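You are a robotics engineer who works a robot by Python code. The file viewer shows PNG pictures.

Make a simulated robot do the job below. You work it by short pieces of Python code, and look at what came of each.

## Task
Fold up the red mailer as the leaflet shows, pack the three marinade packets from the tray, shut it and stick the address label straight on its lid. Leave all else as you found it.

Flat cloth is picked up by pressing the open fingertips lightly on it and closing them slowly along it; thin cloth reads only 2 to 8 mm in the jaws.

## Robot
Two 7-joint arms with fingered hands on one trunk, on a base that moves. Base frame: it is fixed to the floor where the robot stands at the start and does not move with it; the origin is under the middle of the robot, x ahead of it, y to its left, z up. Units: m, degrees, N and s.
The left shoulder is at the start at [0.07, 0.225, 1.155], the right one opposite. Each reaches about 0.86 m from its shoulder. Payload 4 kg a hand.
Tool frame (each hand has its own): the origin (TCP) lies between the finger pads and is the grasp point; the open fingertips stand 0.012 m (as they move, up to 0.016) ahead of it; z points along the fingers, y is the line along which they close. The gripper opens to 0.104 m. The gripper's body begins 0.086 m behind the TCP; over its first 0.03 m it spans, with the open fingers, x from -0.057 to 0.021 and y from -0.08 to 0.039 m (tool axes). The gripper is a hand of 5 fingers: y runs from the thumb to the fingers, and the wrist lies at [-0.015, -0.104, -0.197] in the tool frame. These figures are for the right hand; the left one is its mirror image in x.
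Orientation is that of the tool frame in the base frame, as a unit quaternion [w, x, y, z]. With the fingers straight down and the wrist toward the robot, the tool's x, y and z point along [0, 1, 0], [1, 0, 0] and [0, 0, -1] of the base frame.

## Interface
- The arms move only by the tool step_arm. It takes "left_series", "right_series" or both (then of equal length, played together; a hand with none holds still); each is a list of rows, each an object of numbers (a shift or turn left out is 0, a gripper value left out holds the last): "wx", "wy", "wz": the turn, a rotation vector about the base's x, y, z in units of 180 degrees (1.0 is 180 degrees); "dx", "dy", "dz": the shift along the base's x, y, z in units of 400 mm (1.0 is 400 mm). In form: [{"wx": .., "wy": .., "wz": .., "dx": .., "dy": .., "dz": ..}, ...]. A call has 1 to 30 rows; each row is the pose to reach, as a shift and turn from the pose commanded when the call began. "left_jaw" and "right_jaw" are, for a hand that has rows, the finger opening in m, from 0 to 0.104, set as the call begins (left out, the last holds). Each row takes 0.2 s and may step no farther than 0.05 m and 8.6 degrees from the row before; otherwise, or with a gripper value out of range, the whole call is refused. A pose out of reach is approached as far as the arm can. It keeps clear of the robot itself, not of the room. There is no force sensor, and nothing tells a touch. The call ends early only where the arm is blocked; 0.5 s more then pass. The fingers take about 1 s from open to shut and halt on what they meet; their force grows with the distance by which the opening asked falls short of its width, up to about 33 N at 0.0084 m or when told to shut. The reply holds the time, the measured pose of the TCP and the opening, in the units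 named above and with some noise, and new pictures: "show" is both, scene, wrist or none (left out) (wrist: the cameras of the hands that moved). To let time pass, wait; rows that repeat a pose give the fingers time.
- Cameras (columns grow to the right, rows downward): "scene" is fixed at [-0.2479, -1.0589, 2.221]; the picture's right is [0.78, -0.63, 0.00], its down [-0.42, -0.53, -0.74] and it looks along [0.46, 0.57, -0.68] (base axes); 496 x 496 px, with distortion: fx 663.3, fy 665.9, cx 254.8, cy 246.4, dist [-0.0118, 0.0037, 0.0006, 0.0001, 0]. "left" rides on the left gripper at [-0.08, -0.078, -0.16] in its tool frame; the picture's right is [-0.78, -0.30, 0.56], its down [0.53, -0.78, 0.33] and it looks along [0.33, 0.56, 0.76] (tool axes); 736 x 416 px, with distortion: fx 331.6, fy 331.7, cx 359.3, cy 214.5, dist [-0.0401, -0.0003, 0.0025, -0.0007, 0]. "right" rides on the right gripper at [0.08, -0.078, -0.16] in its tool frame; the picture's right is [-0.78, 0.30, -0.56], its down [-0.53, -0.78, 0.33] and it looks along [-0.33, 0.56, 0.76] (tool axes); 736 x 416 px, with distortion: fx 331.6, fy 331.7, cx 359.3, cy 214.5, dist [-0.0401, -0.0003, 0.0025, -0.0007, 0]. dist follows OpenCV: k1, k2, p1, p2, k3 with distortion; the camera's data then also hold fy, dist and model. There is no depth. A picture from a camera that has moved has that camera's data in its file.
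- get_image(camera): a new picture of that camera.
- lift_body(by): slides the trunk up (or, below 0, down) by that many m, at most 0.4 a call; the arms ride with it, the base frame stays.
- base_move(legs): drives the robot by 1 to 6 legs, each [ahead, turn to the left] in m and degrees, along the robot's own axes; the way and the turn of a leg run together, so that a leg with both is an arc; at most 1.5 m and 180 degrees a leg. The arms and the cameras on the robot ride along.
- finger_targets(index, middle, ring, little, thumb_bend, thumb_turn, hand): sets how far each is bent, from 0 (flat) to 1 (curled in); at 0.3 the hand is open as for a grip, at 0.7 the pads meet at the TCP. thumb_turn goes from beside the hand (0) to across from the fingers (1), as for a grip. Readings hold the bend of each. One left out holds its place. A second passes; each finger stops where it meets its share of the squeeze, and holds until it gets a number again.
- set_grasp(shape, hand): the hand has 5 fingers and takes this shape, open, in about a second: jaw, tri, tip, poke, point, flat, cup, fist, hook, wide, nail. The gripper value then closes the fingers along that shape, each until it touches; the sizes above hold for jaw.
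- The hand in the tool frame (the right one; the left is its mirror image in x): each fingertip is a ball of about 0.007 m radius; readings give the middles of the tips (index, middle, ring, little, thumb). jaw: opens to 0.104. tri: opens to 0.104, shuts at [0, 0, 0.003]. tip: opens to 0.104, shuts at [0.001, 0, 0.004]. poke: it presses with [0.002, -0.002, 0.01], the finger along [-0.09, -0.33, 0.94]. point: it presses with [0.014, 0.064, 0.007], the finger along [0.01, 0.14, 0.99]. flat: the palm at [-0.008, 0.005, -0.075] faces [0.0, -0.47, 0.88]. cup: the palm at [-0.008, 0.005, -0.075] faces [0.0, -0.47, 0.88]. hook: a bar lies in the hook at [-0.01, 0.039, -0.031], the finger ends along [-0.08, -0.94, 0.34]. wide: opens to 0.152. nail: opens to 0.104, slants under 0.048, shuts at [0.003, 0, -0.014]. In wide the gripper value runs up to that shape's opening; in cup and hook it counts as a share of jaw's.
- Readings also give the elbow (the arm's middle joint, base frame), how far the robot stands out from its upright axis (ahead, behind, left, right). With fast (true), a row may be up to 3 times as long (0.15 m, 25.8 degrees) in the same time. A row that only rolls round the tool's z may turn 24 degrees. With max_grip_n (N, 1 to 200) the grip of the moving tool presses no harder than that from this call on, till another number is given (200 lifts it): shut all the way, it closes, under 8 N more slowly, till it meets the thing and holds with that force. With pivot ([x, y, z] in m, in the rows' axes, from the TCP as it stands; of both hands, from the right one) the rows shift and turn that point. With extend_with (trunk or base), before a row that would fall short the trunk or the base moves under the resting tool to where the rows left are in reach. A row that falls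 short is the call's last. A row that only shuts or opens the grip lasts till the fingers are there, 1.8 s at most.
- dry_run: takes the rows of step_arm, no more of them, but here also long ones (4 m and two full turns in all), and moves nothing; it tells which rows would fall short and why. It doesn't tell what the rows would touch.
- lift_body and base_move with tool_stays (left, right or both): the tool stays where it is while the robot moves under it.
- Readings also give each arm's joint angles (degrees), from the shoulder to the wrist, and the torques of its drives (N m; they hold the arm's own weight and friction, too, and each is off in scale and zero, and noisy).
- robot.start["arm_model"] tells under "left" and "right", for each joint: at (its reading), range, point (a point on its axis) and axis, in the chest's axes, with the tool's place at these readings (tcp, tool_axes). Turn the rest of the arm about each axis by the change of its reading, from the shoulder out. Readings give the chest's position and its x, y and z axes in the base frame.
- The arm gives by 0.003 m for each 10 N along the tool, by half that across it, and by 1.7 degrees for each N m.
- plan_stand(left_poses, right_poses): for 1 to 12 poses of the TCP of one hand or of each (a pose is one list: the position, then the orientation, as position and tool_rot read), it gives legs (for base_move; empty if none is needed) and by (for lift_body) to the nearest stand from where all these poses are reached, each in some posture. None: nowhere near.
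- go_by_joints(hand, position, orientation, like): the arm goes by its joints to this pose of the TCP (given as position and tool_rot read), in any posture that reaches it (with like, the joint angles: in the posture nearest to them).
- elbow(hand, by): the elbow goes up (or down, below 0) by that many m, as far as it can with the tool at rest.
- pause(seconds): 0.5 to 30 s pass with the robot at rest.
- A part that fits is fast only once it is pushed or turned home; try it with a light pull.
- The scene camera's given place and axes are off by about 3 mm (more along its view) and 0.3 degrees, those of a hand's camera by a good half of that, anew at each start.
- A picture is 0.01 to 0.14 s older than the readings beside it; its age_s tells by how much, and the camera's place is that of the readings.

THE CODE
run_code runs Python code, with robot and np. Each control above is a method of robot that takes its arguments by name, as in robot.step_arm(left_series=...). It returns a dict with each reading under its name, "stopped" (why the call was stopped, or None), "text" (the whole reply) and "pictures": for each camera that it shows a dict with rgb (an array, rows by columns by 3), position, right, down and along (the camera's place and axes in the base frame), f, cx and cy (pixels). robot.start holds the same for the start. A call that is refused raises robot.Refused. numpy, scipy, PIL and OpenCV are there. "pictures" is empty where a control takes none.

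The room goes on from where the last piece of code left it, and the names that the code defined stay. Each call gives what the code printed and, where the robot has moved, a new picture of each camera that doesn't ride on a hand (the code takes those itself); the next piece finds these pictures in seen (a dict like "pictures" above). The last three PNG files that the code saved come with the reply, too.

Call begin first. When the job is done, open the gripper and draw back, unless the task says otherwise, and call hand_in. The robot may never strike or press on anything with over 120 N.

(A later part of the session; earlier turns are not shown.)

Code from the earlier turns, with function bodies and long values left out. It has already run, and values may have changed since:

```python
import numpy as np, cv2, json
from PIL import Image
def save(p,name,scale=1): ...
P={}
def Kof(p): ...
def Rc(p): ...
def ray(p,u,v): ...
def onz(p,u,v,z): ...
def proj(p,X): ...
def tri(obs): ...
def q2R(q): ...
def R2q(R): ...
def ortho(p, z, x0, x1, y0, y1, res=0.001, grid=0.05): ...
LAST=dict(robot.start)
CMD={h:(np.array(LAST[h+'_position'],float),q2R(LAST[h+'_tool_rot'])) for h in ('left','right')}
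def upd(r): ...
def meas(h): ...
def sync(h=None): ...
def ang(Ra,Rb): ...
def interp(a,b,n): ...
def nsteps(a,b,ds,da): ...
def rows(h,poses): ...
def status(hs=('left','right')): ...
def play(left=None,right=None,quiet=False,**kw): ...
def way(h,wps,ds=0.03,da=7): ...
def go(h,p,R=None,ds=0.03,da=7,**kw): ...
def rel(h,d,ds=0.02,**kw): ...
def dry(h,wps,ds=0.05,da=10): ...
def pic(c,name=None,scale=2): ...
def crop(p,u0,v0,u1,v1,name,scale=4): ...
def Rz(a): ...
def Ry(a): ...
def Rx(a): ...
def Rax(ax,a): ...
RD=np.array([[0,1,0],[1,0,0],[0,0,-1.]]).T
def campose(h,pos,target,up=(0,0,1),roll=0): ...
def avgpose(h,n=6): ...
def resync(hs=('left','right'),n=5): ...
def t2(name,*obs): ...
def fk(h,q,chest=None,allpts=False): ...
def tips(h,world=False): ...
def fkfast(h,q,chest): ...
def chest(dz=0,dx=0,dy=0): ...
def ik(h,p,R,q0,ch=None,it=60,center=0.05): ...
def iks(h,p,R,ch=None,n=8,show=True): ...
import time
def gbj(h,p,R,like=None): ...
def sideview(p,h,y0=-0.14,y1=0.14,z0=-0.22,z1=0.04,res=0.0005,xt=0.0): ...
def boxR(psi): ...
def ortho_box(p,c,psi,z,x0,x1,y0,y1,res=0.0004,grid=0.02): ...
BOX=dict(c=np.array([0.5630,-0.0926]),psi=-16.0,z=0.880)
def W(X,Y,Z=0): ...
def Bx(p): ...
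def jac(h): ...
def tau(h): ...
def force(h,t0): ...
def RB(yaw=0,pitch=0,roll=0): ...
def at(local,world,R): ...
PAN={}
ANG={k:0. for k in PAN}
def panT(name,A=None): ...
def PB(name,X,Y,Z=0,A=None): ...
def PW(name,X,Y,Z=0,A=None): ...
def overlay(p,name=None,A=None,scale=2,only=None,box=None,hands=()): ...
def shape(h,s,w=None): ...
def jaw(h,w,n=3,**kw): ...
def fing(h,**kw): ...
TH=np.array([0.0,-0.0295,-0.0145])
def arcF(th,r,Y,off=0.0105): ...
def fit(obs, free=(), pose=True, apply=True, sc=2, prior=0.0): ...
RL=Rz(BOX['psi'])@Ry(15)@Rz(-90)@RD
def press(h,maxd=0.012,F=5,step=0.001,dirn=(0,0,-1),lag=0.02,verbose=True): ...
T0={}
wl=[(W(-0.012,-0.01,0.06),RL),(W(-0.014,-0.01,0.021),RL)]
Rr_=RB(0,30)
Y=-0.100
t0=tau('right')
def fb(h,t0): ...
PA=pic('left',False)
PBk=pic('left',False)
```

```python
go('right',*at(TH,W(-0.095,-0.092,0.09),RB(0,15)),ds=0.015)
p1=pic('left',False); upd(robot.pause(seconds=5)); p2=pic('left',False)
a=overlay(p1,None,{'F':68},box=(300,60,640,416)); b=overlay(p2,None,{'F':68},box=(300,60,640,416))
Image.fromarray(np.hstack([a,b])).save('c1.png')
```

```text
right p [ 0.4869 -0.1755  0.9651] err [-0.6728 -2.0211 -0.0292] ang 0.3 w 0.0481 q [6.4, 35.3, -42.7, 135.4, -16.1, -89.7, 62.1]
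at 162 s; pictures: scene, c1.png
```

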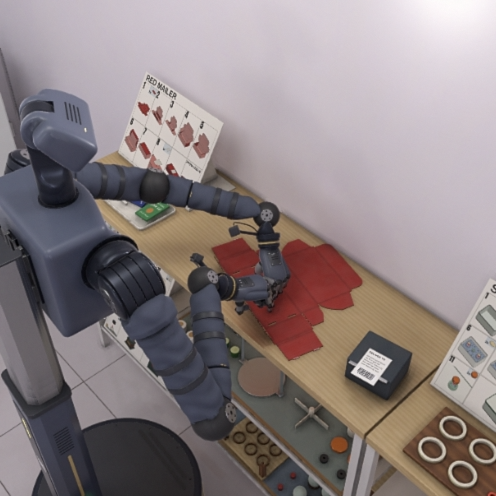

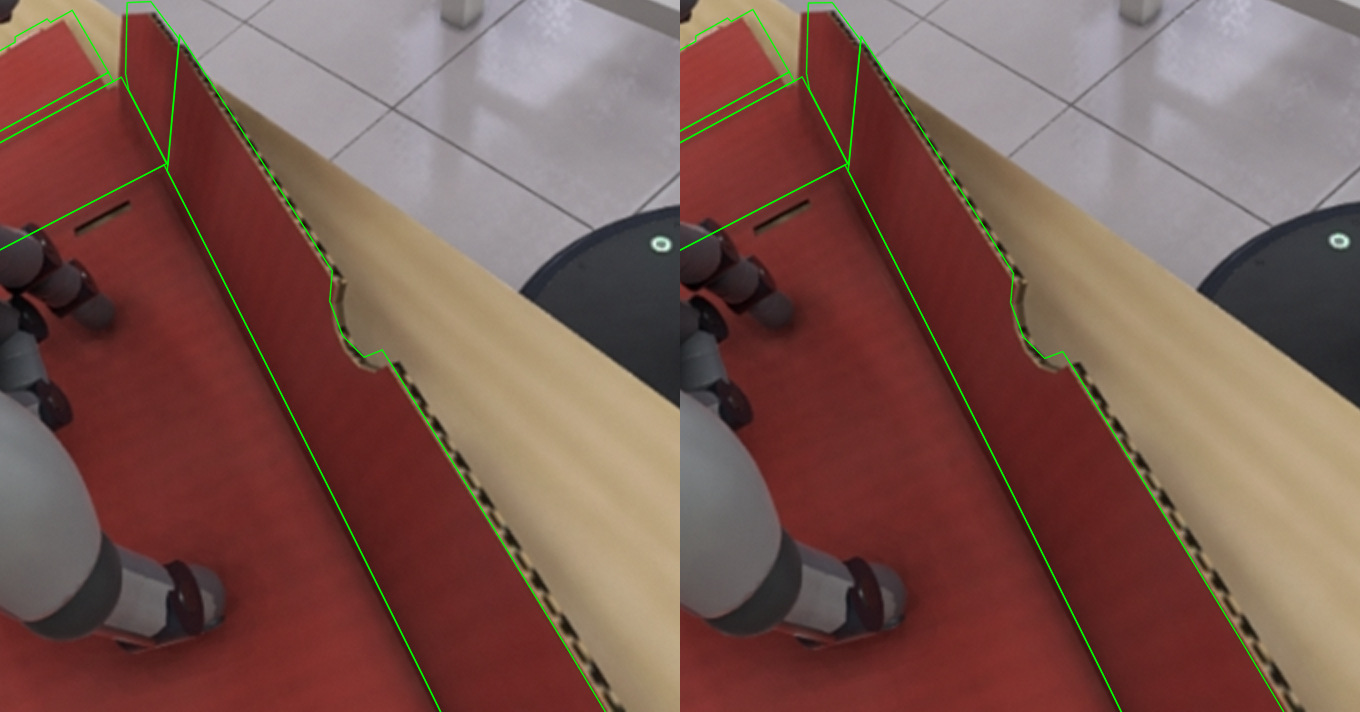

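```python
ANG['F']=67
fit([(p2,'base',-.03,-.107,702,337),(p2,'F',-.1135,-.011,939,398),(p2,'F',-.1135,.011,990,484),(p2,'IR',-.052,-.233,660,140),(PBk,'IR',.052,-.233,487,240),(p2,'eFR',-.065,-.1625,721,200)],['F'])
rel('left',[0,0,0.03],quiet=True)
play(left=way('left',[(W(0.014,0.0,0.03),RL),(W(0.014,0.0,0.017),RL)]),left_jaw=0.08)
press('left',0.024,F=17,step=0.002)
Y=-0.088
play(right=way('right',[at(TH,W(-0.10,Y,0.075),RB(0,15)),at(TH,arcF(60,0.048,Y,0.0115),RB(0,15))],0.01),quiet=True)
t0=tau('right')
play(right=way('right',[at(TH,arcF(th,0.046,Y,0.0115),RB(0,pt)) for th,pt in [(70,15),(80,15),(90,15),(100,14),(110,12),(120,10)]],0.005),quiet=True)
for th,pt in [(130,8),(140,5),(148,2),(154,0)]:
    go('right',*at(TH,arcF(th,0.046,Y,0.0115),RB(0,pt)),ds=0.004,quiet=True)
    print(th,fb('right',t0),np.round((meas('right')[0]-CMD['right'][0])*1000,1),'L',fb('left',T0['left']))
PA=pic('left',False); overlay(PA,'c1.png',{'F':145},hands=['right'])
play(right=way('right',[at(TH,arcF(th,0.046,Y,0.0115),RB(0,pt)) for th,pt in [(140,5),(125,8),(110,12),(95,15),(80,15),(70,15)]]+[at(TH,W(-0.09,Y,0.09),RB(0,15))],0.008))
PBk=pic('left',False); overlay(PBk,'c2.png',{'F':90},hands=['right'])
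```

```text
c [ 0.5708 -0.094 ] psi -11.5 {'F': 66.0} res px [0.3 1.8 1.7 2.9 2.4 0.6]
left p [ 0.5819 -0.0962  0.8983] err [-2.5965  0.5621 -0.2   ] ang 0.4 w 0.079 q [64.8, -6.7, -80.9, 31.9, 107.8, -73.1, -69.6]
press left [(0.6, 1.8), (2.2, 1.9), (5.1, 4.1), (9.8, 5.7), (14.3, 7.2), (17.6, 9.5)] tipsZ [0.0091 0.0553 0.0588 0.063  0.0092]
130 [-7.8 -2.2  0.6] [-1.8 -0.4  3.2] L [ 0.2  1.4 16.1]
140 [-9.3 -1.9  3.6] [-2.1  0.4  3. ] L [ 1.4  1.3 16.8]
148 [-9.3 -0.3  4.5] [-2.4  0.9  4.2] L [ 1.5  1.2 15.5]
154 [-15.2  -3.2  10.6] [-2.8  0.4  7. ] L [ 3.5  0.5 14.7]
right p [ 0.4965 -0.1684  0.9668] err [-0.0944  0.2344  1.6708] ang 0.2 w 0.0478 q [8.4, 34.7, -43.3, 134.2, -14.7, -89.3, 61.7]
at 183 s; pictures: scene, c1.png, c2.png
```

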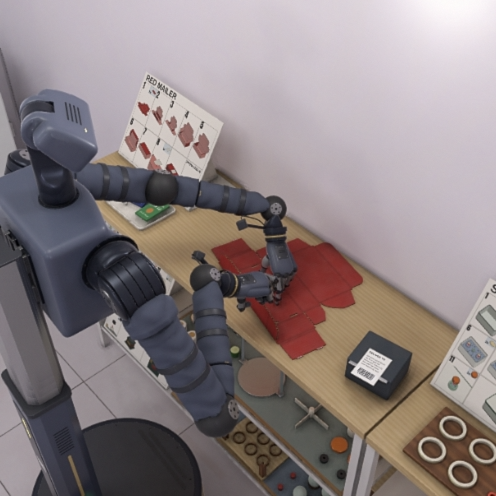

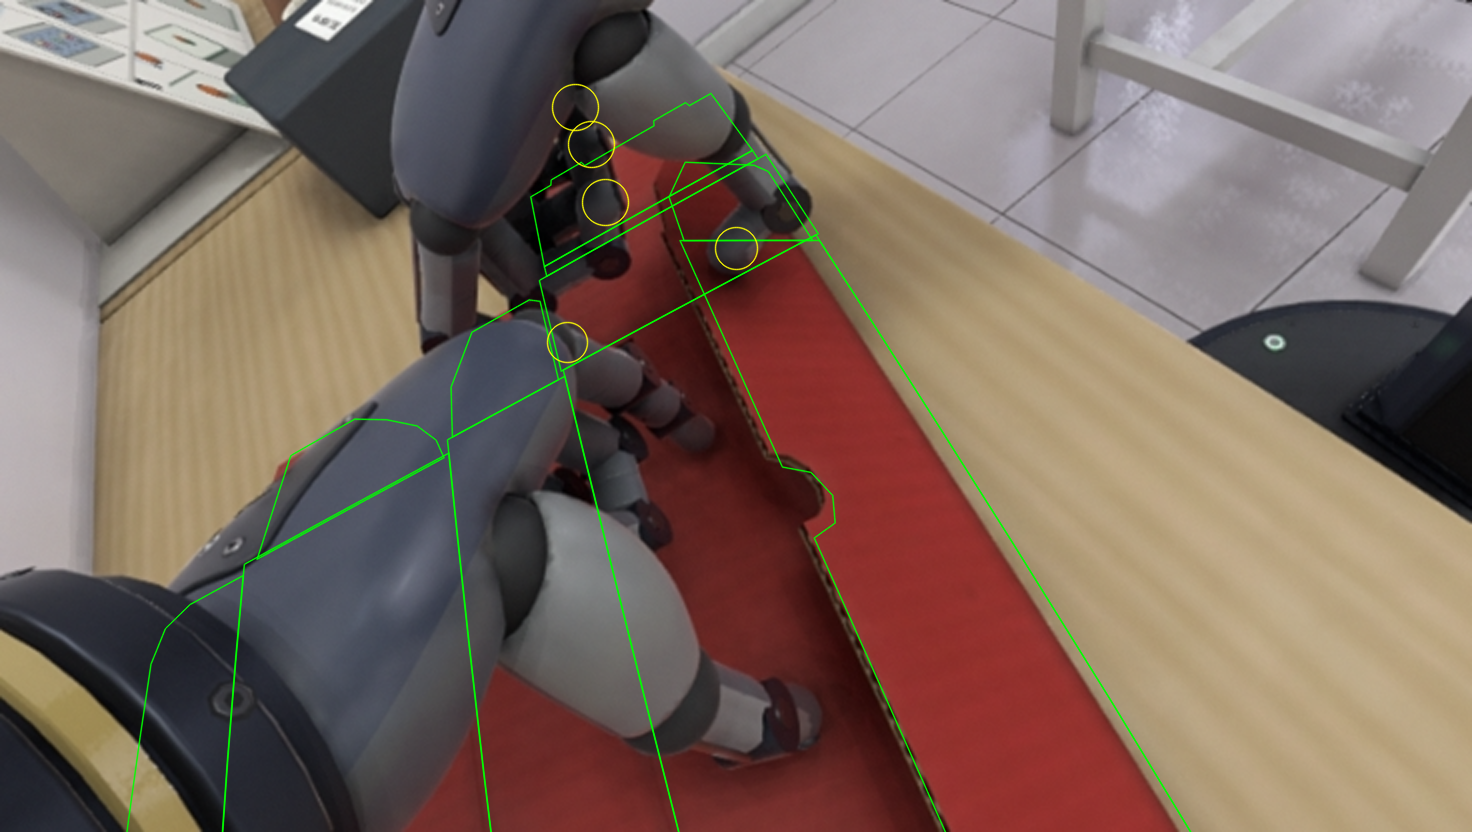

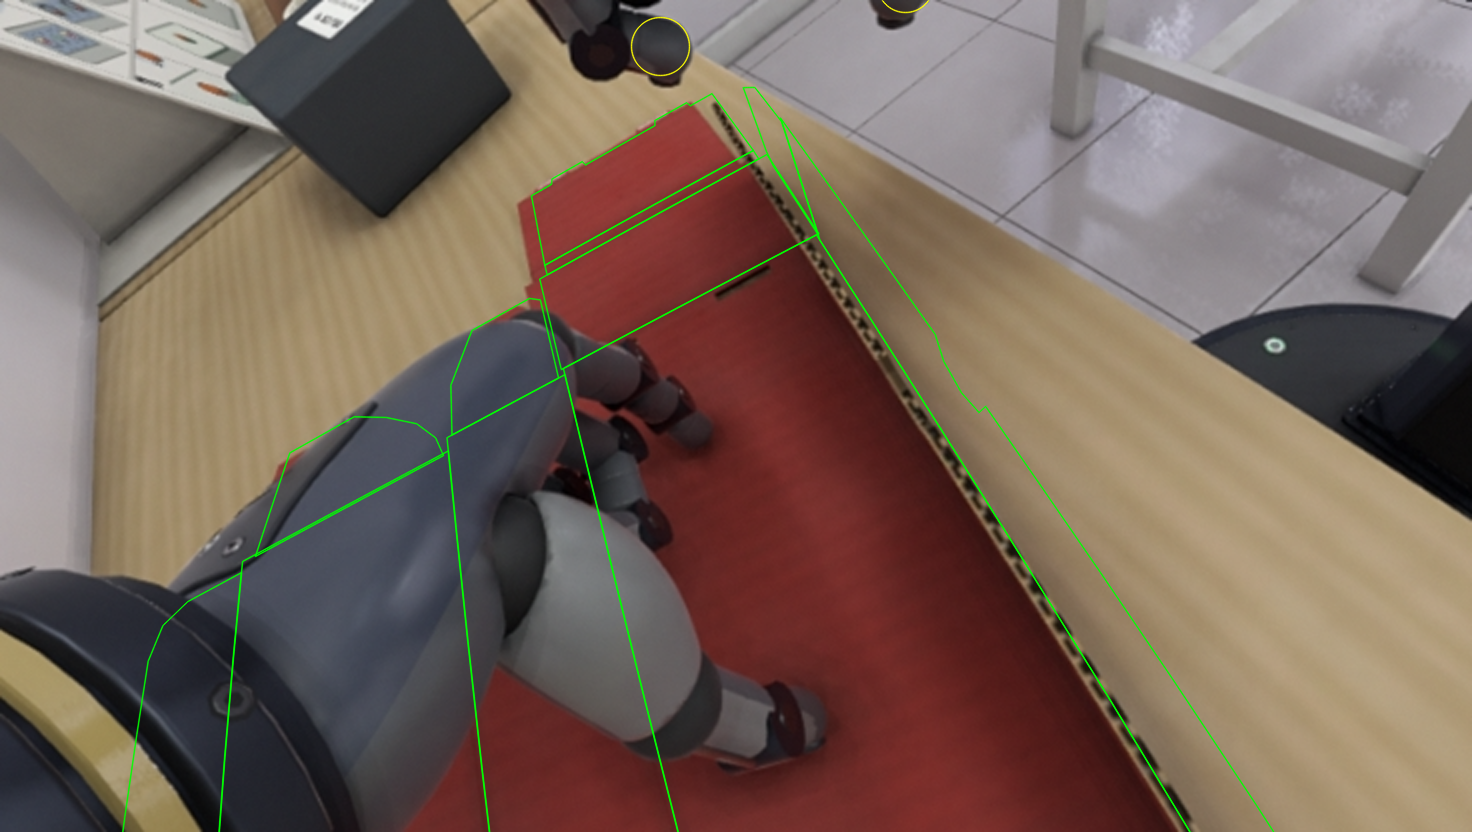

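```python
ANG['F']=97
rel('left',[0,0,0.10],quiet=True)
go('right',[0.47,-0.33,1.05],RB(0,0),quiet=True)
shape('left','fist')
VIEW_L=campose('left',[0.50,0.06,1.22],[0.61,0.07,0.88],up=(1,0,0),roll=0)
print(dry('left',[([0.53,0.02,1.03],RB(-40)),VIEW_L]))
play(left=way('left',[([0.53,0.02,1.03],RB(-40)),VIEW_L]))
p=pic('left',False); overlay(p,'c1.png')
```

```text
every row is in reach
left fingertips at the last pose, as now bent (base frame): [[0.526, 0.085, 1.079], [0.517, 0.094, 1.068], [0.509, 0.108, 1.067], [0.504, 0.119, 1.064], [0.554, 0.062, 1.048]]
left p [0.524  0.0622 1.026 ] err [-1.8217  0.4228 -0.5732] ang 0.3 w 0.0958 q [62.9, 44.9, -77.7, 125.4, 44.1, -74.5, 111.9]
at 193 s; pictures: scene, c1.png
```

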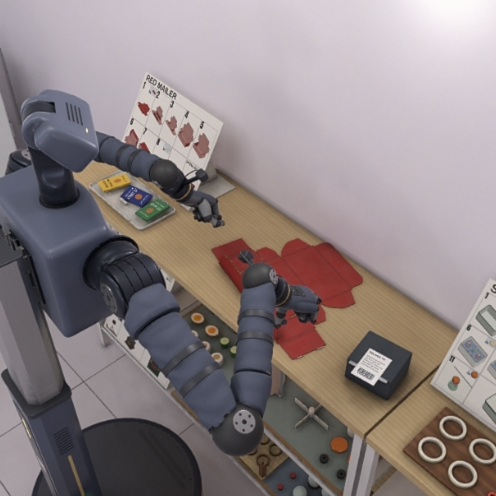

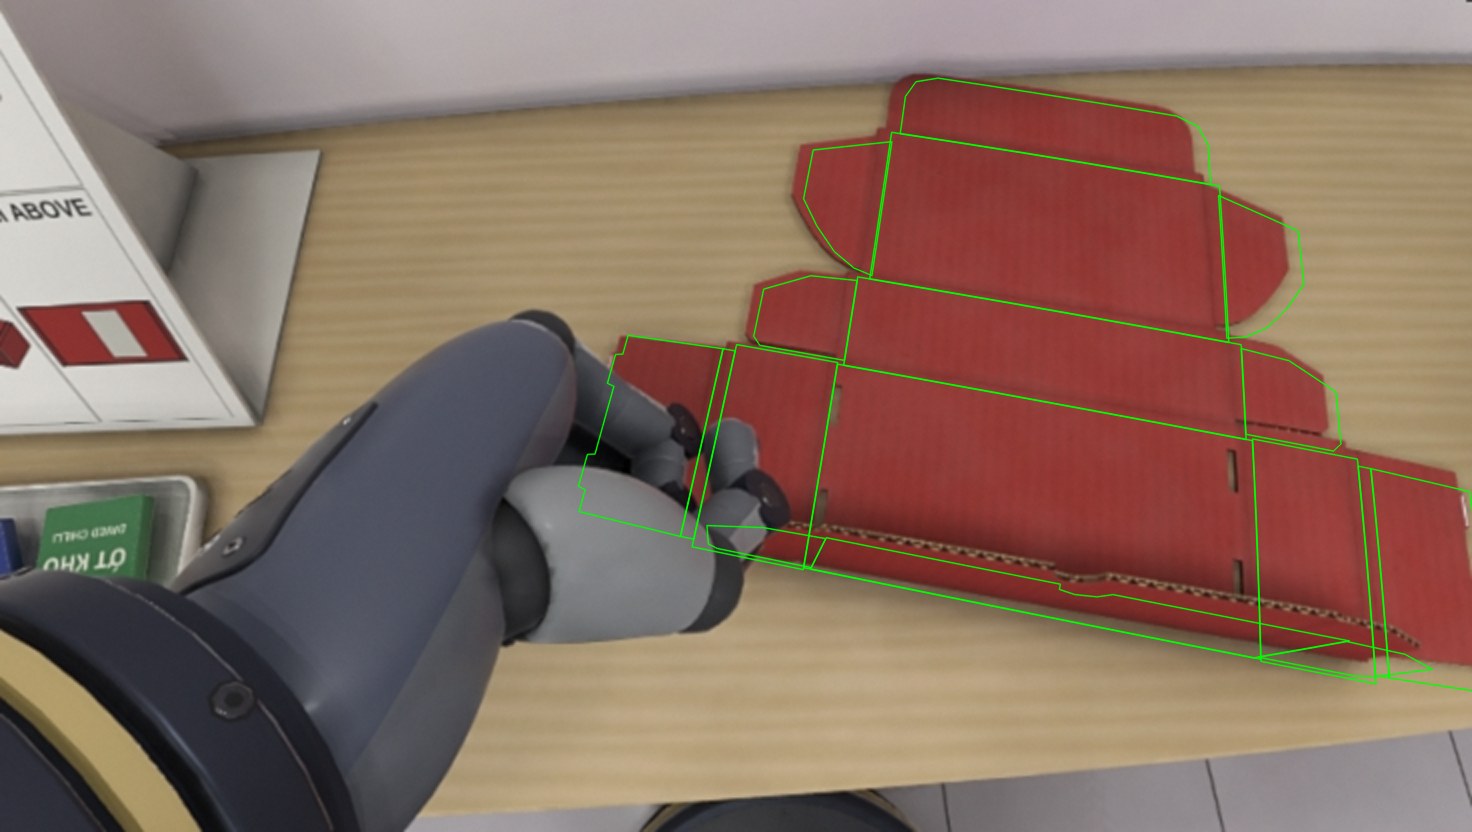

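```python
from scipy.optimize import minimize
def masks(p):
    a=np.asarray(p['rgb']).astype(float); R_,G_,B_=a[...,0],a[...,1],a[...,2]; s=R_+G_+B_+1
    rd=(R_-G_)/s
    soft=np.clip((rd-0.07)/(0.27-0.07),0,1)
    tan=((G_-B_)/s>0.045)&(s>150); bright=(s>400)
    red=(rd>0.17)&(np.abs(G_-B_)/s<0.1)
    good=(red|tan|bright).astype(np.uint8)
    good=cv2.morphologyEx(good,cv2.MORPH_CLOSE,np.ones((5,5),np.uint8)); good=cv2.erode(good,np.ones((3,3),np.uint8))
    return soft,good>0
def projf(p,X):
    Y=(X-np.array(p['position']))@Rc(p); z=np.maximum(Y[:,2],0.02)
    xn=Y[:,0]/z; yn=Y[:,1]/z; r2=np.minimum(xn*xn+yn*yn,5)
    k1,k2,p1,p2,k3=p['dist']; rad=1+k1*r2+k2*r2*r2
    return np.stack([p['f']*(xn*rad+2*p1*xn*yn+p2*(r2+2*xn*xn))+p['cx'],p['fy']*(yn*rad+p1*(r2+2*yn*yn)+2*p2*xn*yn)+p['cy']],1)
DENSE={}
for k,v in PAN.items():
    q=np.array(v[3]+[v[3][0]]); out=[]
    for a,b in zip(q[:-1],q[1:]):
        n=max(1,int(np.linalg.norm(b-a)/0.03)); out+=[a+(b-a)*i/n for i in range(n)]
    DENSE[k]=np.c_[np.array(out),np.zeros(len(out))]
def allT(A):
    A={**ANG,**(A or {})}; T={}
    for k,(par,hp,od,_) in PAN.items():
        if par is None: T[k]=(np.eye(3),np.zeros(3)); continue
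        a=np.radians(A[k]); ax=np.array([od[1],-od[0],0.]); K=np.array([[0,0,ax[1]],[0,0,-ax[0]],[-ax[1],ax[0],0]])
        R=np.eye(3)+np.sin(a)*K+(1-np.cos(a))*K@K; h3=np.array([hp[0],hp[1],0.]); R0,t0=T[par]
        T[k]=(R0@R,R0@(h3-R@h3)+t0)
    return T
def silh(p,A,ss=2):
    H,Wd=p['rgb'].shape[:2]; m=np.zeros((H*ss,Wd*ss),np.uint8); T=allT(A); Rb=Rz(BOX['psi']); c=np.array([*BOX['c'],BOX['z']])
    for k in PAN:
        R,t=T[k]; X=(DENSE[k]@R.T+t)@Rb.T+c
        uv=(projf(p,X)+0.5)*ss-0.5
        cv2.fillPoly(m,[np.round(np.clip(uv,-5000,5000)*16).astype(np.int32)],255,cv2.LINE_8,4)
    return cv2.resize(m,(Wd,H),interpolation=cv2.INTER_AREA)/255.
def autofit(ps,free=(),pose=True,blur=1.5,verbose=True):
    if isinstance(ps,dict): ps=[ps]
    M=[masks(p) for p in ps]; n=3 if pose else 0
    x0=np.array(([BOX['c'][0]*1000,BOX['c'][1]*1000,BOX['psi']*3] if pose else [])+[ANG[k] for k in free],float)
    def setx(x):
        if pose: BOX['c']=np.array(x[:2])/1000; BOX['psi']=x[2]/3
        return {k:x[n+i] for i,k in enumerate(free)}
    x=x0.copy()
    for b in (6,3,blur):
        def res(x):
            A=setx(x); return np.concatenate([cv2.GaussianBlur((silh(p,A)-s)*g,(0,0),b)[::2,::2].ravel() for p,(s,g) in zip(ps,M)])
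        for it in range(4):
            r=res(x); J=np.stack([(res(x+e)-res(x-e))/2 for e in np.eye(len(x))],1)
            w=1/np.sqrt(1+(r/0.3)**2); Jw=J*w[:,None]
            dx=-np.linalg.solve(Jw.T@Jw+0.02*np.eye(len(x)),Jw.T@(r*w)); x+=np.clip(dx,-8,8)
            if np.abs(dx).max()<0.1: break
    ANG.update(setx(x))
    if verbose: print('c',BOX['c'],'psi %.1f'%BOX['psi'],{k:round(float(ANG[k]),1) for k in free},'rms %.3f'%np.sqrt(np.mean(res(x)**2)))
t0=time.time(); autofit(p); print(time.time()-t0)
fit([(p,'F',-.1135,.011,1058,573),(p,'F',-.1135,-.011,1110,575)],['F'],pose=False)
overlay(p,'c1.png')
```

```text
c [ 0.5765 -0.0907] psi -10.2 {} rms 0.079
1.531829833984375
c [ 0.5765 -0.0907] psi -10.2 {'F': 97.6} res px [3.1 3. ]
at 193 s; pictures: c1.png
```

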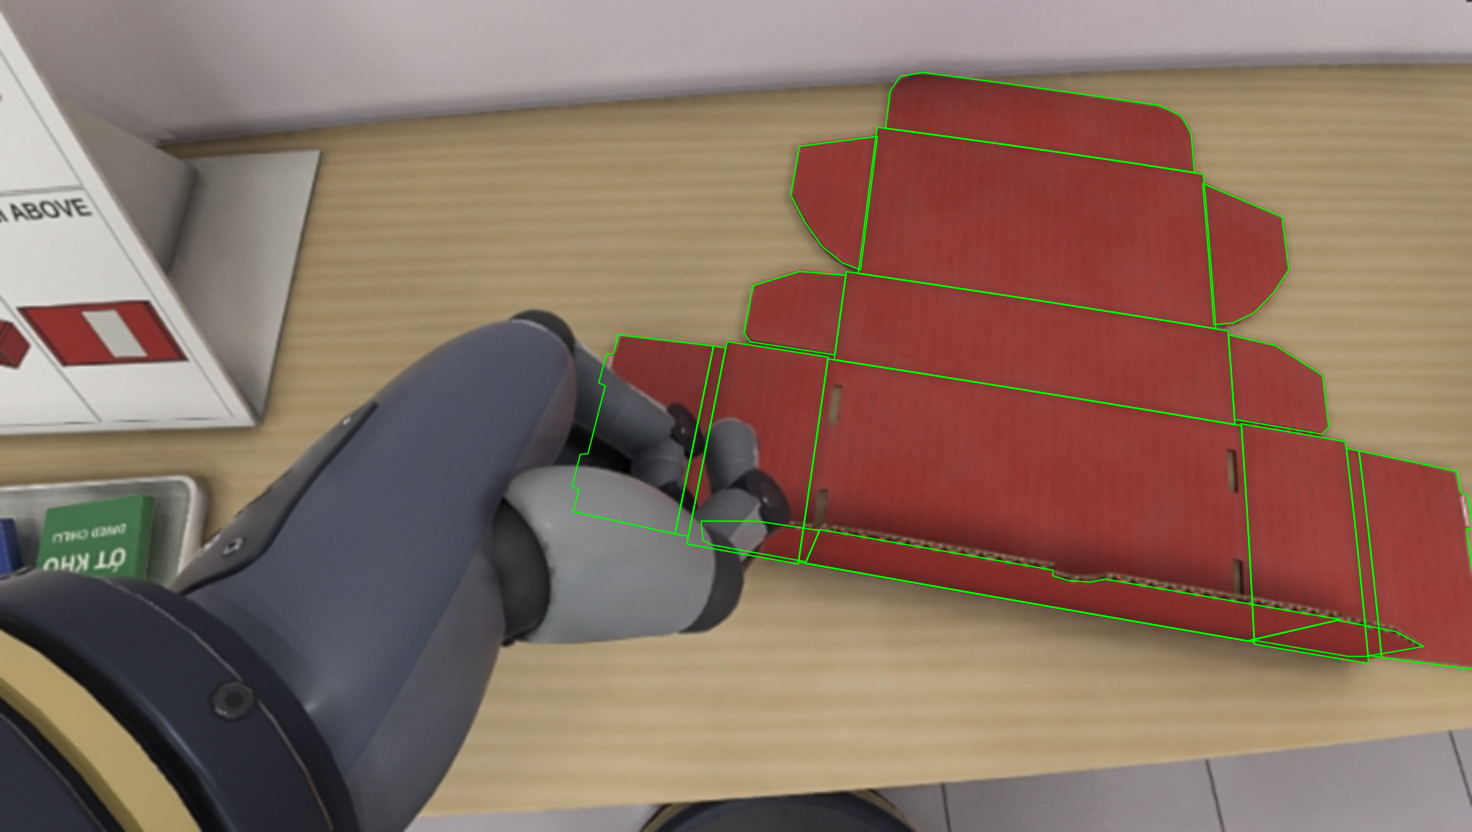

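```python
go('left',[0.50,0.22,1.08],RD,quiet=True)
shape('right','jaw',0.05)
g=PW('F',-0.057-0.034,-0.012,-0.001); Rg=RB(0,-5)
play(right=way('right',[(g+[0,0,0.09],Rg),(g,Rg)],0.02))
jaw('right',0.0,n=2,max_grip_n=15); print(LAST['right_grip_width'])
overlay(pic('right',False),'c1.png')
c0=np.array([*BOX['c'],0]); dpsi=2-BOX['psi']; c1=np.array([0.52,-0.02,0])
def carry(h,c0,c1,dpsi,lift=0.002,n=12):
    p0,R0=CMD[h]; seq=[]
    for k in range(1,n+1):
        f=k/n; R=Rz(dpsi*f); seq.append((c0+(c1-c0)*f+R@(p0-c0)+[0,0,lift if k<n else 0],R@R0))
    return play(**{h:seq})
rel('right',[-0.01,0.002,0.002],quiet=True); c0=c0+[-0.01,0.002,0]
carry('right',c0,c1,dpsi,lift=0)
rel('right',[0,0,-0.002],quiet=True)
jaw('right',0.05); rel('right',[0,0,0.10],quiet=True)
BOX.update(c=c1[:2].copy(),psi=2.0)
go('right',[0.50,-0.30,1.05],RD,quiet=True)
VIEW_L=campose('left',[0.47,0.11,1.24],[0.57,0.12,0.88],up=(1,0,0),roll=0)
go('left',*VIEW_L); p=pic('left',False); autofit(p); overlay(p,'c2.png')
```

```text
right p [ 0.5221 -0.0935  0.9155] err [ 0.3917 -0.4782  0.1683] ang 0.2 w 0.0499 q [26.1, 24.6, -52.2, 115.0, 7.1, -96.4, 64.5]
0.0
right p [ 0.4658 -0.0336  0.9175] err [-1.1749  0.259   0.1683] ang 0.2 w 0.0 q [25.2, 21.1, -60.5, 120.5, 4.7, -97.9, 61.8]
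left p [0.4846 0.1093 1.0455] err [-3.0929 -2.1867 -0.1586] ang 0.3 w 0.0958 q [64.5, 56.3, -76.8, 134.3, 51.0, -73.4, 110.7]
c [ 0.5161 -0.0255] psi -2.7 {} rms 0.137
at 215 s; pictures: scene, c1.png, c2.png
```

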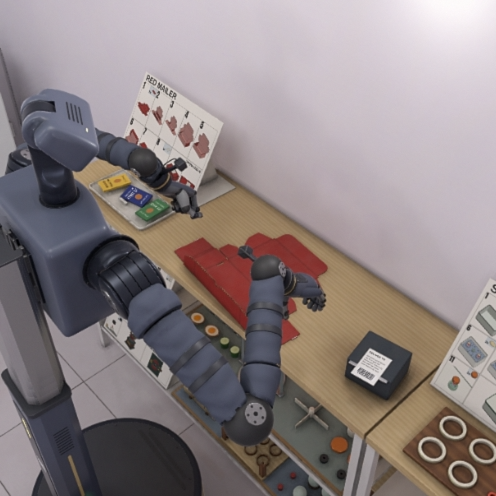

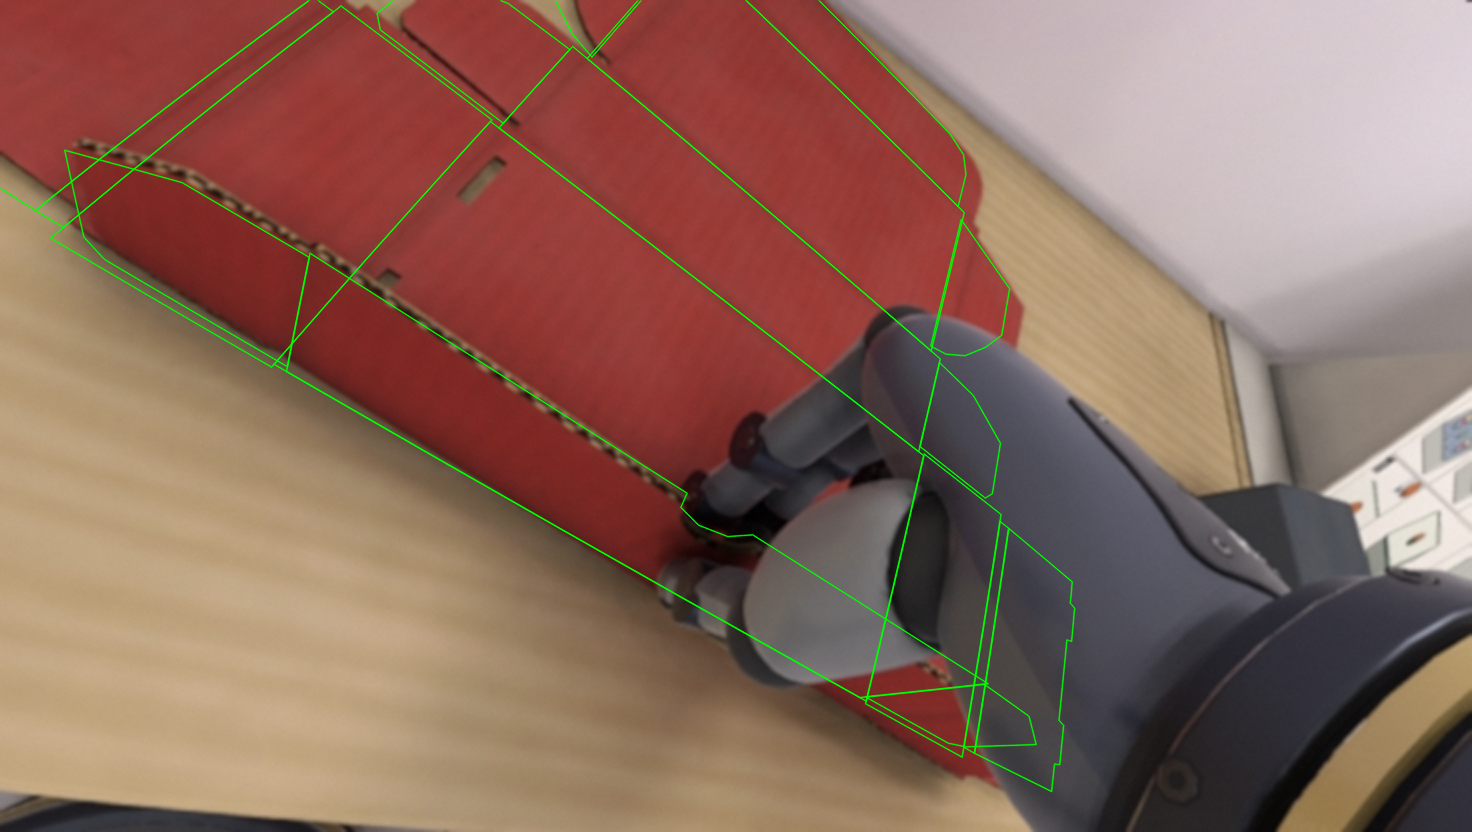

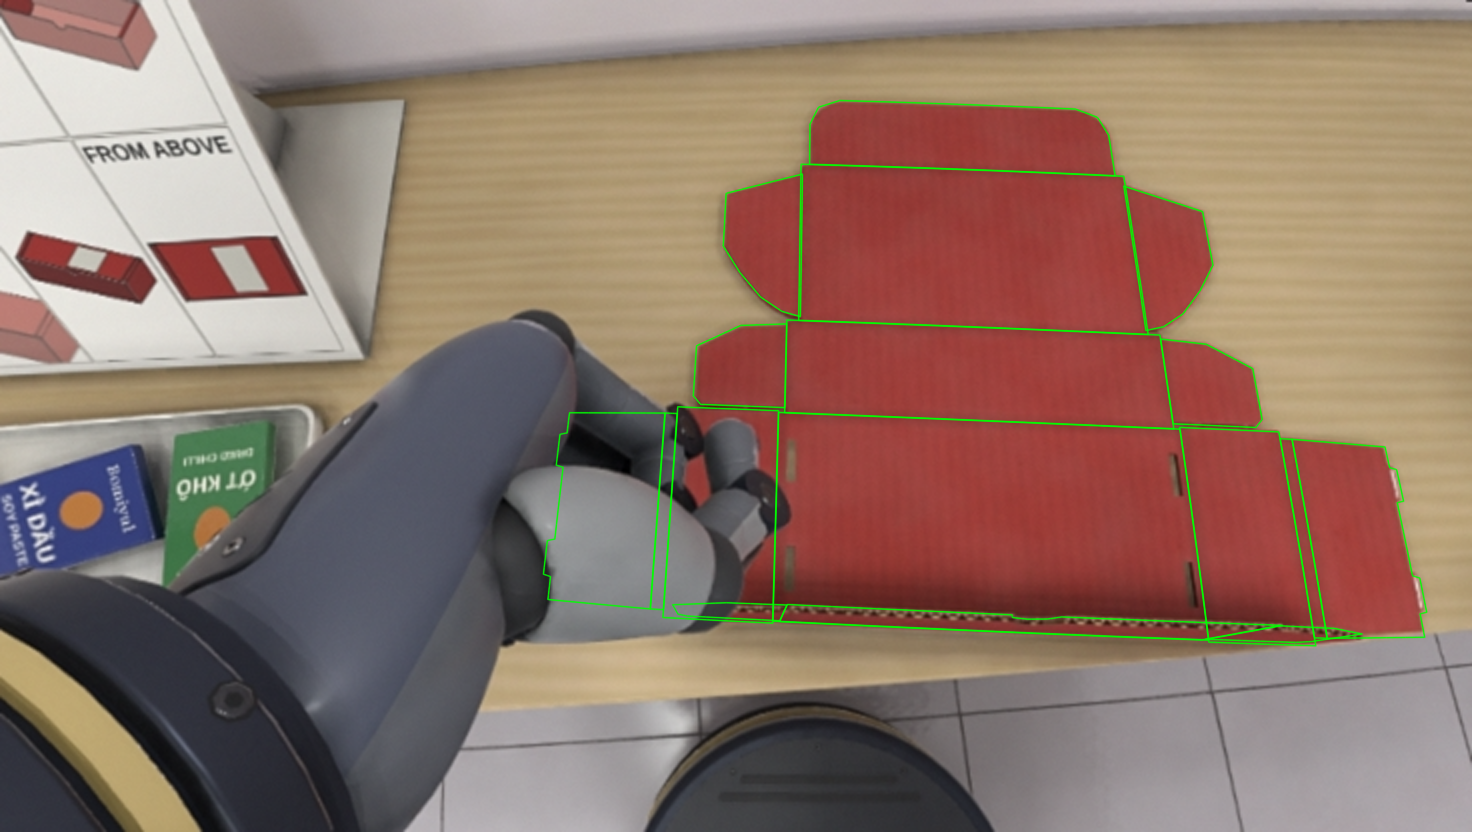

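```python
play(left=way('left',[([0.50,0.20,1.03],RB(-40))]),quiet=True)
shape('left','tip',0.025)
wl=[(W(0.0,0.207,0.08),RB(-90)),(W(0.0,0.207,0.018),RB(-90))]
print(dry('left',wl)); play(left=way('left',wl))
press('left',0.024,F=17,step=0.002); print([Bx(t) for t in tips('left',True)[[0,4]]])
shape('right','hook'); print(tips('right'),LAST['right_bend'])
MID=np.array([-0.0095,0.0368,-0.0102])
wr=[at(MID,W(0.20,0.0,0.10),RB()),at(MID,W(0.296,0.02,0.05),RB()),at(MID,W(0.296,0.02,0.015),RB())]
print(dry('right',wr)); iks('right',*wr[-1],n=2)
```

```text
every row is in reach
left fingertips at the last pose, as now bent (base frame): [[0.524, 0.162, 0.896], [0.534, 0.184, 0.947], [0.55, 0.187, 0.955], [0.561, 0.187, 0.962], [0.526, 0.202, 0.897]]
left p [0.5266 0.1792 0.8994] err [ 0.6239 -2.0492 -0.1   ] ang 0.3 w 0.0243 q [61.7, 51.9, -87.6, 93.3, 106.6, -50.7, -66.4]
press left [(-0.2, 0.8), (2.2, 2.3), (5.9, 2.2), (8.3, 3.8), (10.7, 5.9), (14.6, 7.7), (20.1, 11.0)] tipsZ [0.01   0.0609 0.0683 0.0756 0.0111]
[array([-0.0007,  0.1888,  0.01  ]), array([-0.0004,  0.2301,  0.0111])]
[[ 0.0084  0.0349 -0.0149]
 [-0.0104  0.04   -0.0078]
 [-0.029   0.0331 -0.0135]
 [-0.0474  0.0255 -0.028 ]
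 [ 0.0493  0.0487 -0.0404]] [0.57, 0.49, 0.55, 0.62, 0.35, 0.16]
every row is in reach
right fingertips at the last pose, as now bent (base frame): [[0.811, -0.002, 0.902], [0.815, -0.021, 0.895], [0.807, -0.039, 0.901], [0.799, -0.058, 0.915], [0.827, 0.038, 0.928]]
   q [  68.   -2.  -90.   35. -137.   49. -121.] elbow [ 0.43 -0.19  1.18] margin 21
   q [ 59.  -4. -62.  35.  22. -53.  49.] elbow [ 0.41 -0.18  1.15] margin 19
   q [  50.  -21.    3.   35.  151.   52. -156.] elbow [ 0.38 -0.11  1.12] margin 2
at 230 s; pictures: scene
```

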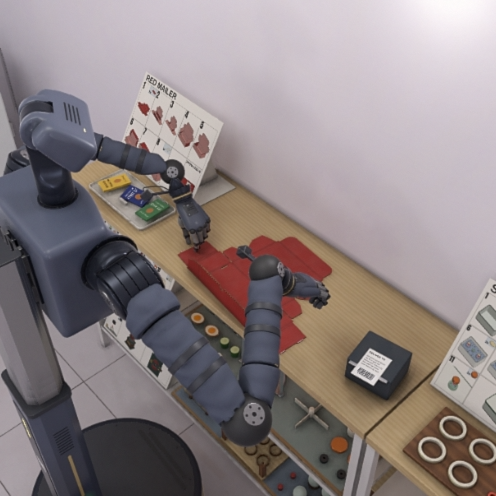

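```python
fing('right',middle=0.54); print(tips('right'),LAST['right_bend'])
MID=tips('right')[1].copy()
wr=[at(MID,W(0.20,0.0,0.10),RB()),at(MID,W(0.290,0.02,0.05),RB()),at(MID,W(0.291,0.02,0.014),RB())]
play(right=way('right',wr))
press('right',0.016,F=3,step=0.001); print([Bx(t) for t in tips('right',True)[:3]])
p=pic('right',False); overlay(p,'c1.png',hands=['right']); crop(pic('scene',False),230,190,380,340,'c2.png',6)
```

```text
[[ 0.008   0.033  -0.0168]
 [-0.0112  0.027   0.0042]
 [-0.0279  0.0309 -0.0157]
 [-0.0469  0.0212 -0.03  ]
 [ 0.0493  0.0487 -0.0404]] [0.6, 0.55, 0.58, 0.67, 0.74, 0.14]
right p [ 0.7804 -0.0082  0.9005] err [-0.8679 -1.2267  0.8   ] ang 0.2 w 0.0352 q [60.0, -4.0, -60.5, 36.5, 21.2, -55.2, 48.0]
press right [(-0.9, -0.2), (-0.7, -1.0), (-1.0, -0.6), (1.8, 0.0), (0.9, 0.6), (1.7, -1.5), (1.7, 0.3), (1.1, -0.3), (3.1, 0.3), (3.0, 1.4), (6.4, 2.7)] tipsZ [0.0274 0.0069 0.0264 0.0406 0.0511]
[array([0.2966, 0.0393, 0.0274]), array([0.2914, 0.0191, 0.0069]), array([0.2945, 0.0034, 0.0264])]
at 244 s; pictures: scene, c1.png, c2.png
```

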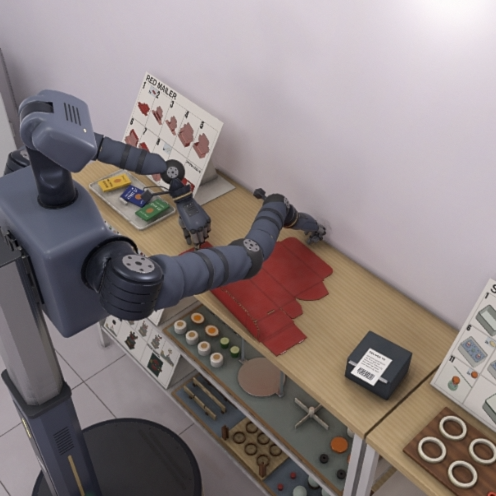

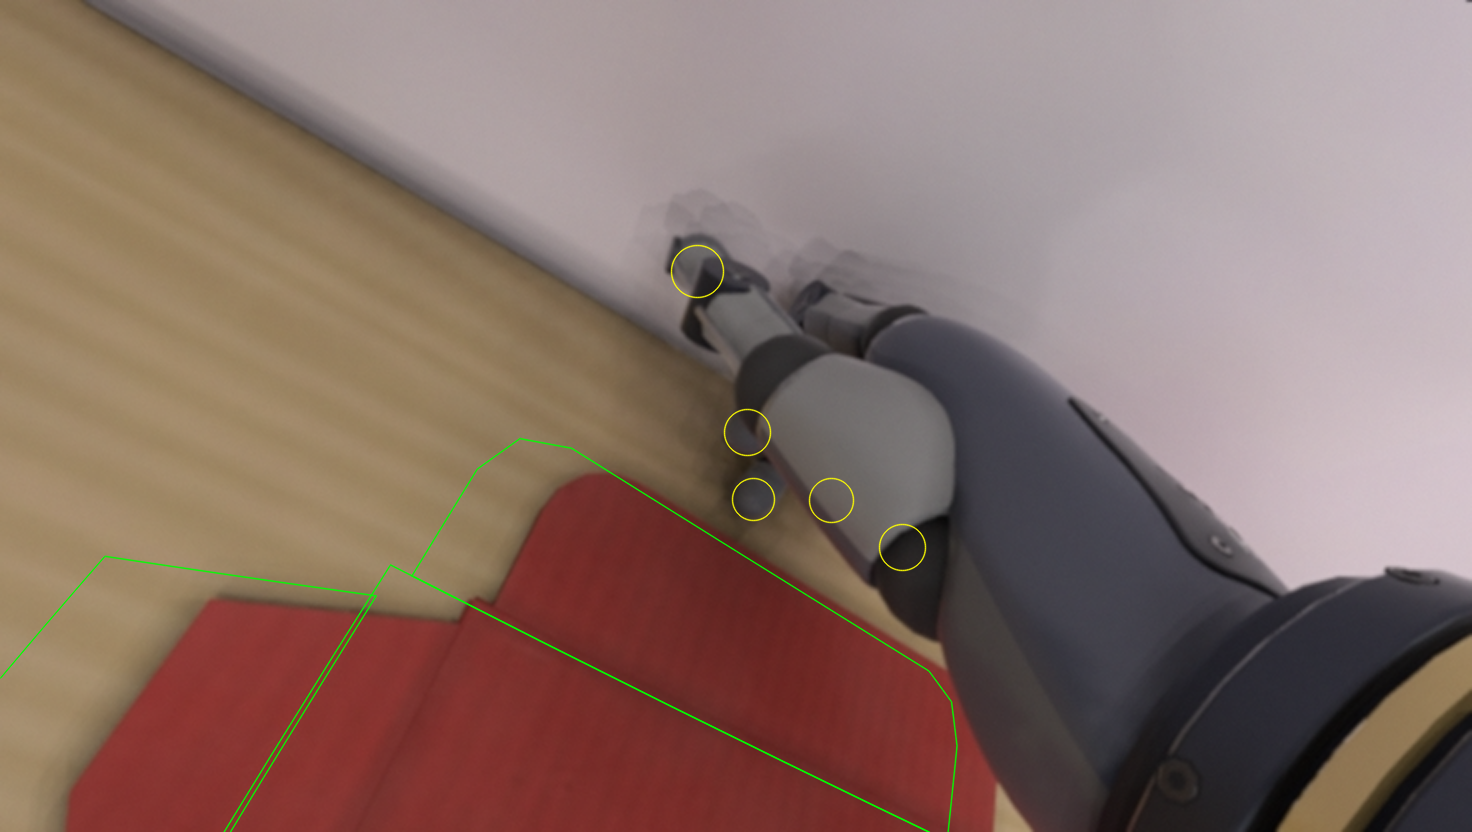

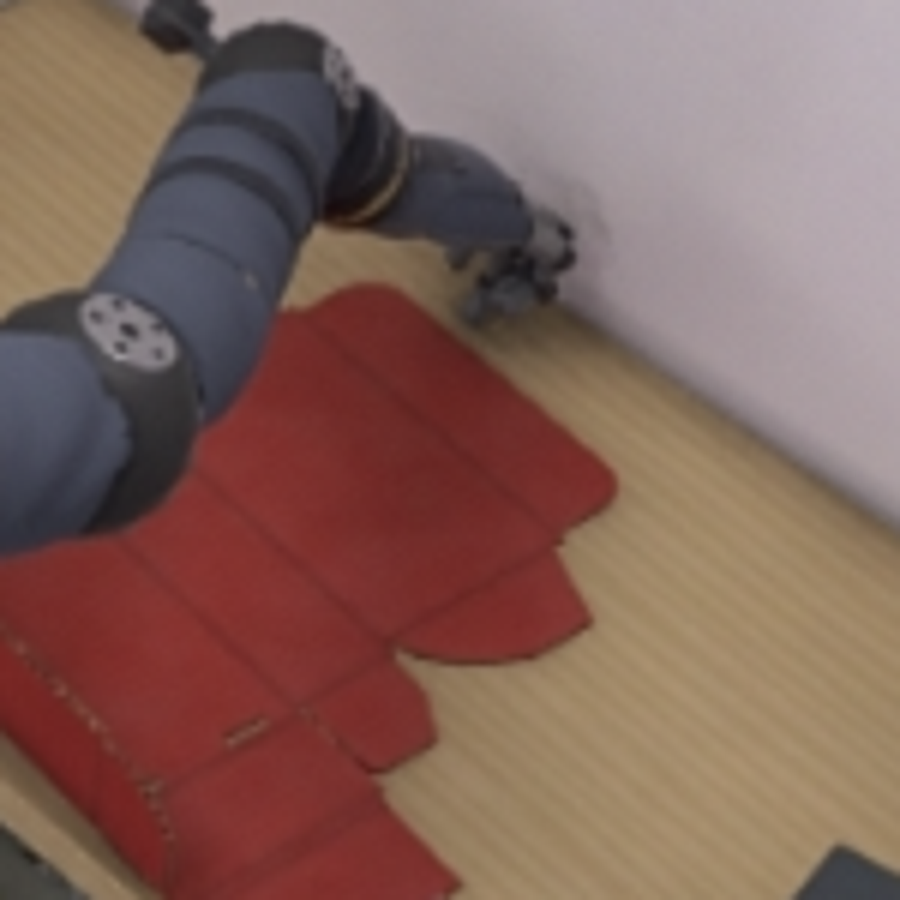

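```python
rel('right',[-0.01,0,0.04],quiet=True)
pl=pic('left',False); overlay(pl,'c1.png'); ps=pic('scene',False); overlay(ps,'c2.png',scale=4,box=(150,180,400,400))
```

```text
at 245 s; pictures: scene, c1.png, c2.png
```

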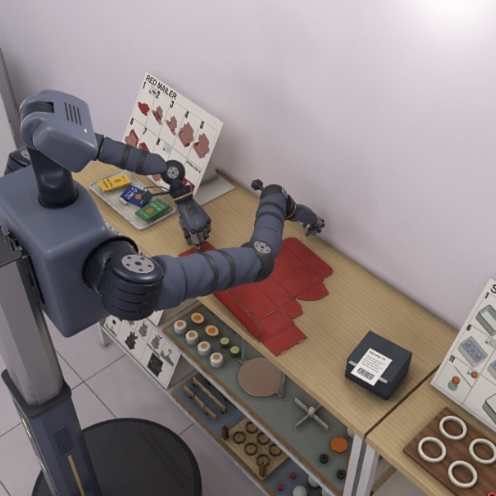

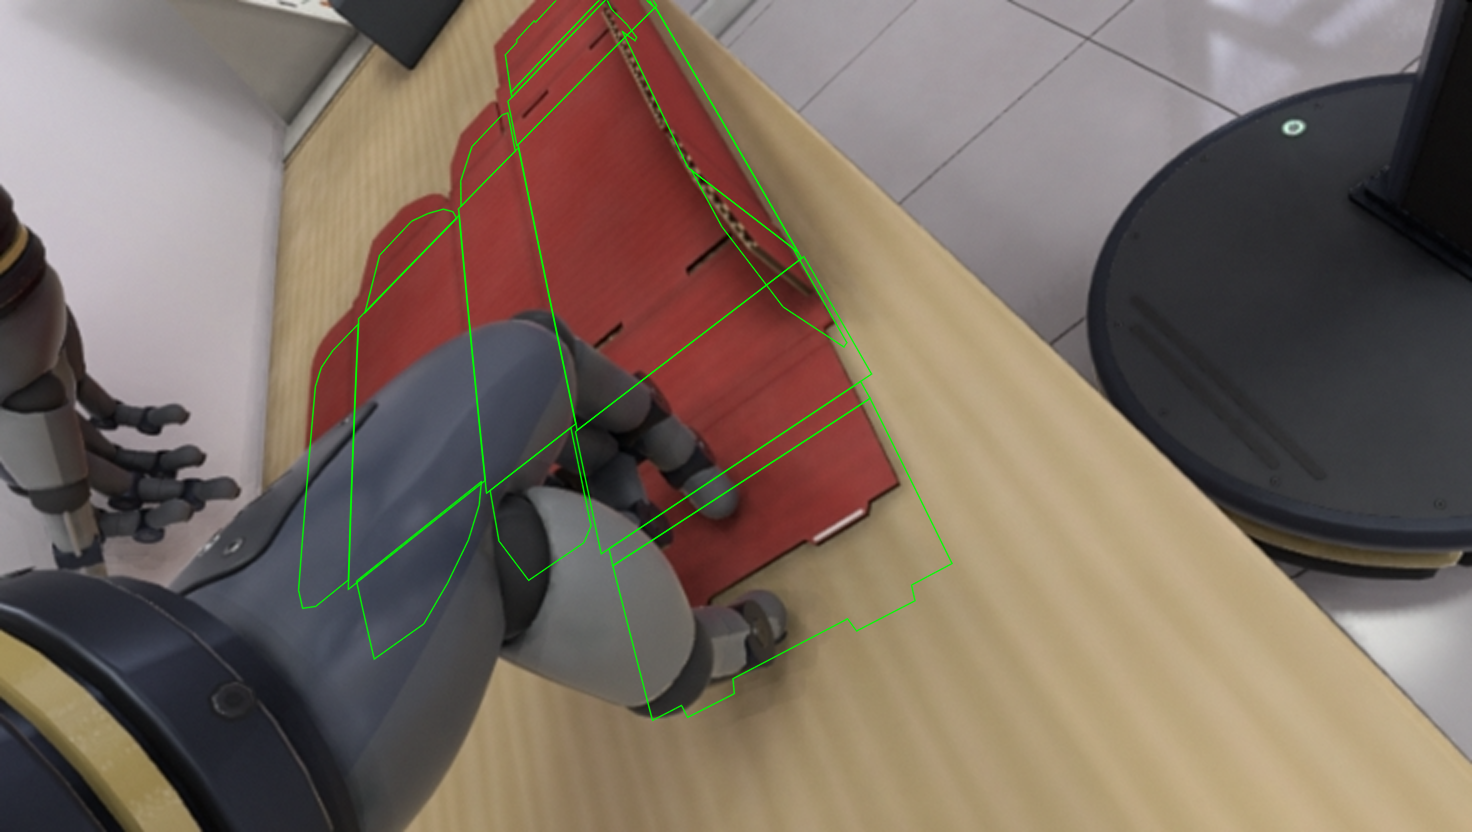

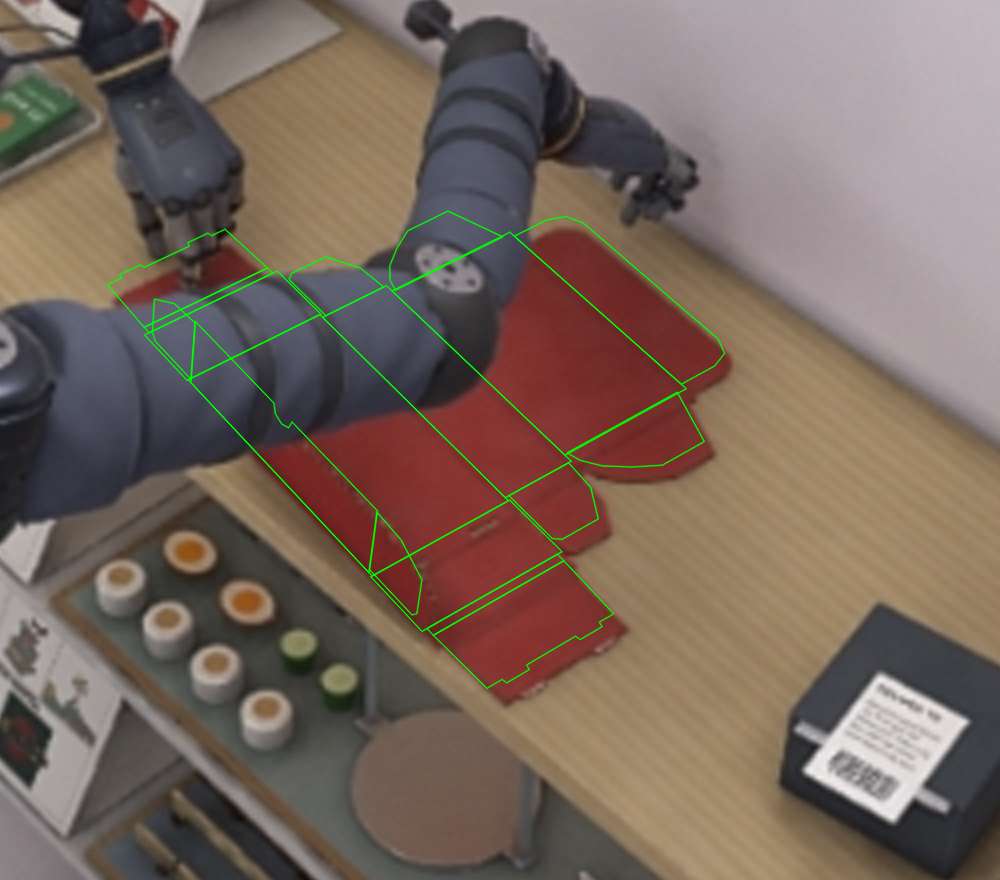

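```python
BOX['c']=BOX['c']+[0.003,-0.022]
autofit([pl,P['right']])
print(fb('left',T0['left']),[Bx(t) for t in tips('left',True)[[0,4]]])
rel('left',[0,0,0.03],ds=0.006,quiet=True)
play(left=way('left',[(W(0.0,0.203,0.03),RB(-90)),(W(0.0,0.203,0.018),RB(-90))],0.01),left_jaw=0.012)
pl=pic('left',False); autofit(pl)
press('left',0.024,F=17,step=0.002); print([Bx(t) for t in tips('left',True)[[0,4]]])
pl=pic('left',False); autofit(pl); overlay(pl,'c1.png')
shape('right','nail',0.048); print(tips('right'))
fing('right',thumb_bend=1.0); print(tips('right'),LAST['right_bend'])
overlay(pic('left',False),'c2.png')
```

```text
c [ 0.5194 -0.0498] psi -1.7 {} rms 0.038
[-0.9  1.6 17.6] [array([-0.001 ,  0.209 ,  0.0097]), array([0.0003, 0.2508, 0.009 ])]
left p [0.5231 0.1523 0.9003] err [-2.3785 -0.8236  0.8   ] ang 0.1 w 0.0092 q [63.3, 49.5, -90.1, 94.8, 104.1, -47.9, -61.0]
c [ 0.5197 -0.0554] psi -1.9 {} rms 0.043
press left [(-0.1, 0.6), (1.3, 1.9), (6.0, 2.7), (9.3, 4.4), (13.3, 6.5), (16.7, 9.4), (21.4, 11.3)] tipsZ [0.0099 0.062  0.0695 0.0761 0.0121]
[array([-0.0027,  0.1958,  0.0099]), array([-0.0032,  0.2229,  0.0121])]
c [ 0.5196 -0.0549] psi -1.9 {} rms 0.044
[[ 0.0016  0.0308 -0.0146]
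 [-0.01   -0.0035 -0.047 ]
 [-0.025  -0.0071 -0.0555]
 [-0.0366 -0.0075 -0.0618]
 [ 0.001  -0.0324 -0.0135]]
[[ 0.0016  0.0308 -0.0146]
 [-0.0101 -0.0029 -0.0475]
 [-0.025  -0.0071 -0.0555]
 [-0.0366 -0.0075 -0.0618]
 [ 0.0031  0.0156 -0.0211]] [0.6, 0.93, 0.95, 0.96, 0.88, 1.0]
at 258 s; pictures: scene, c1.png, c2.png
```

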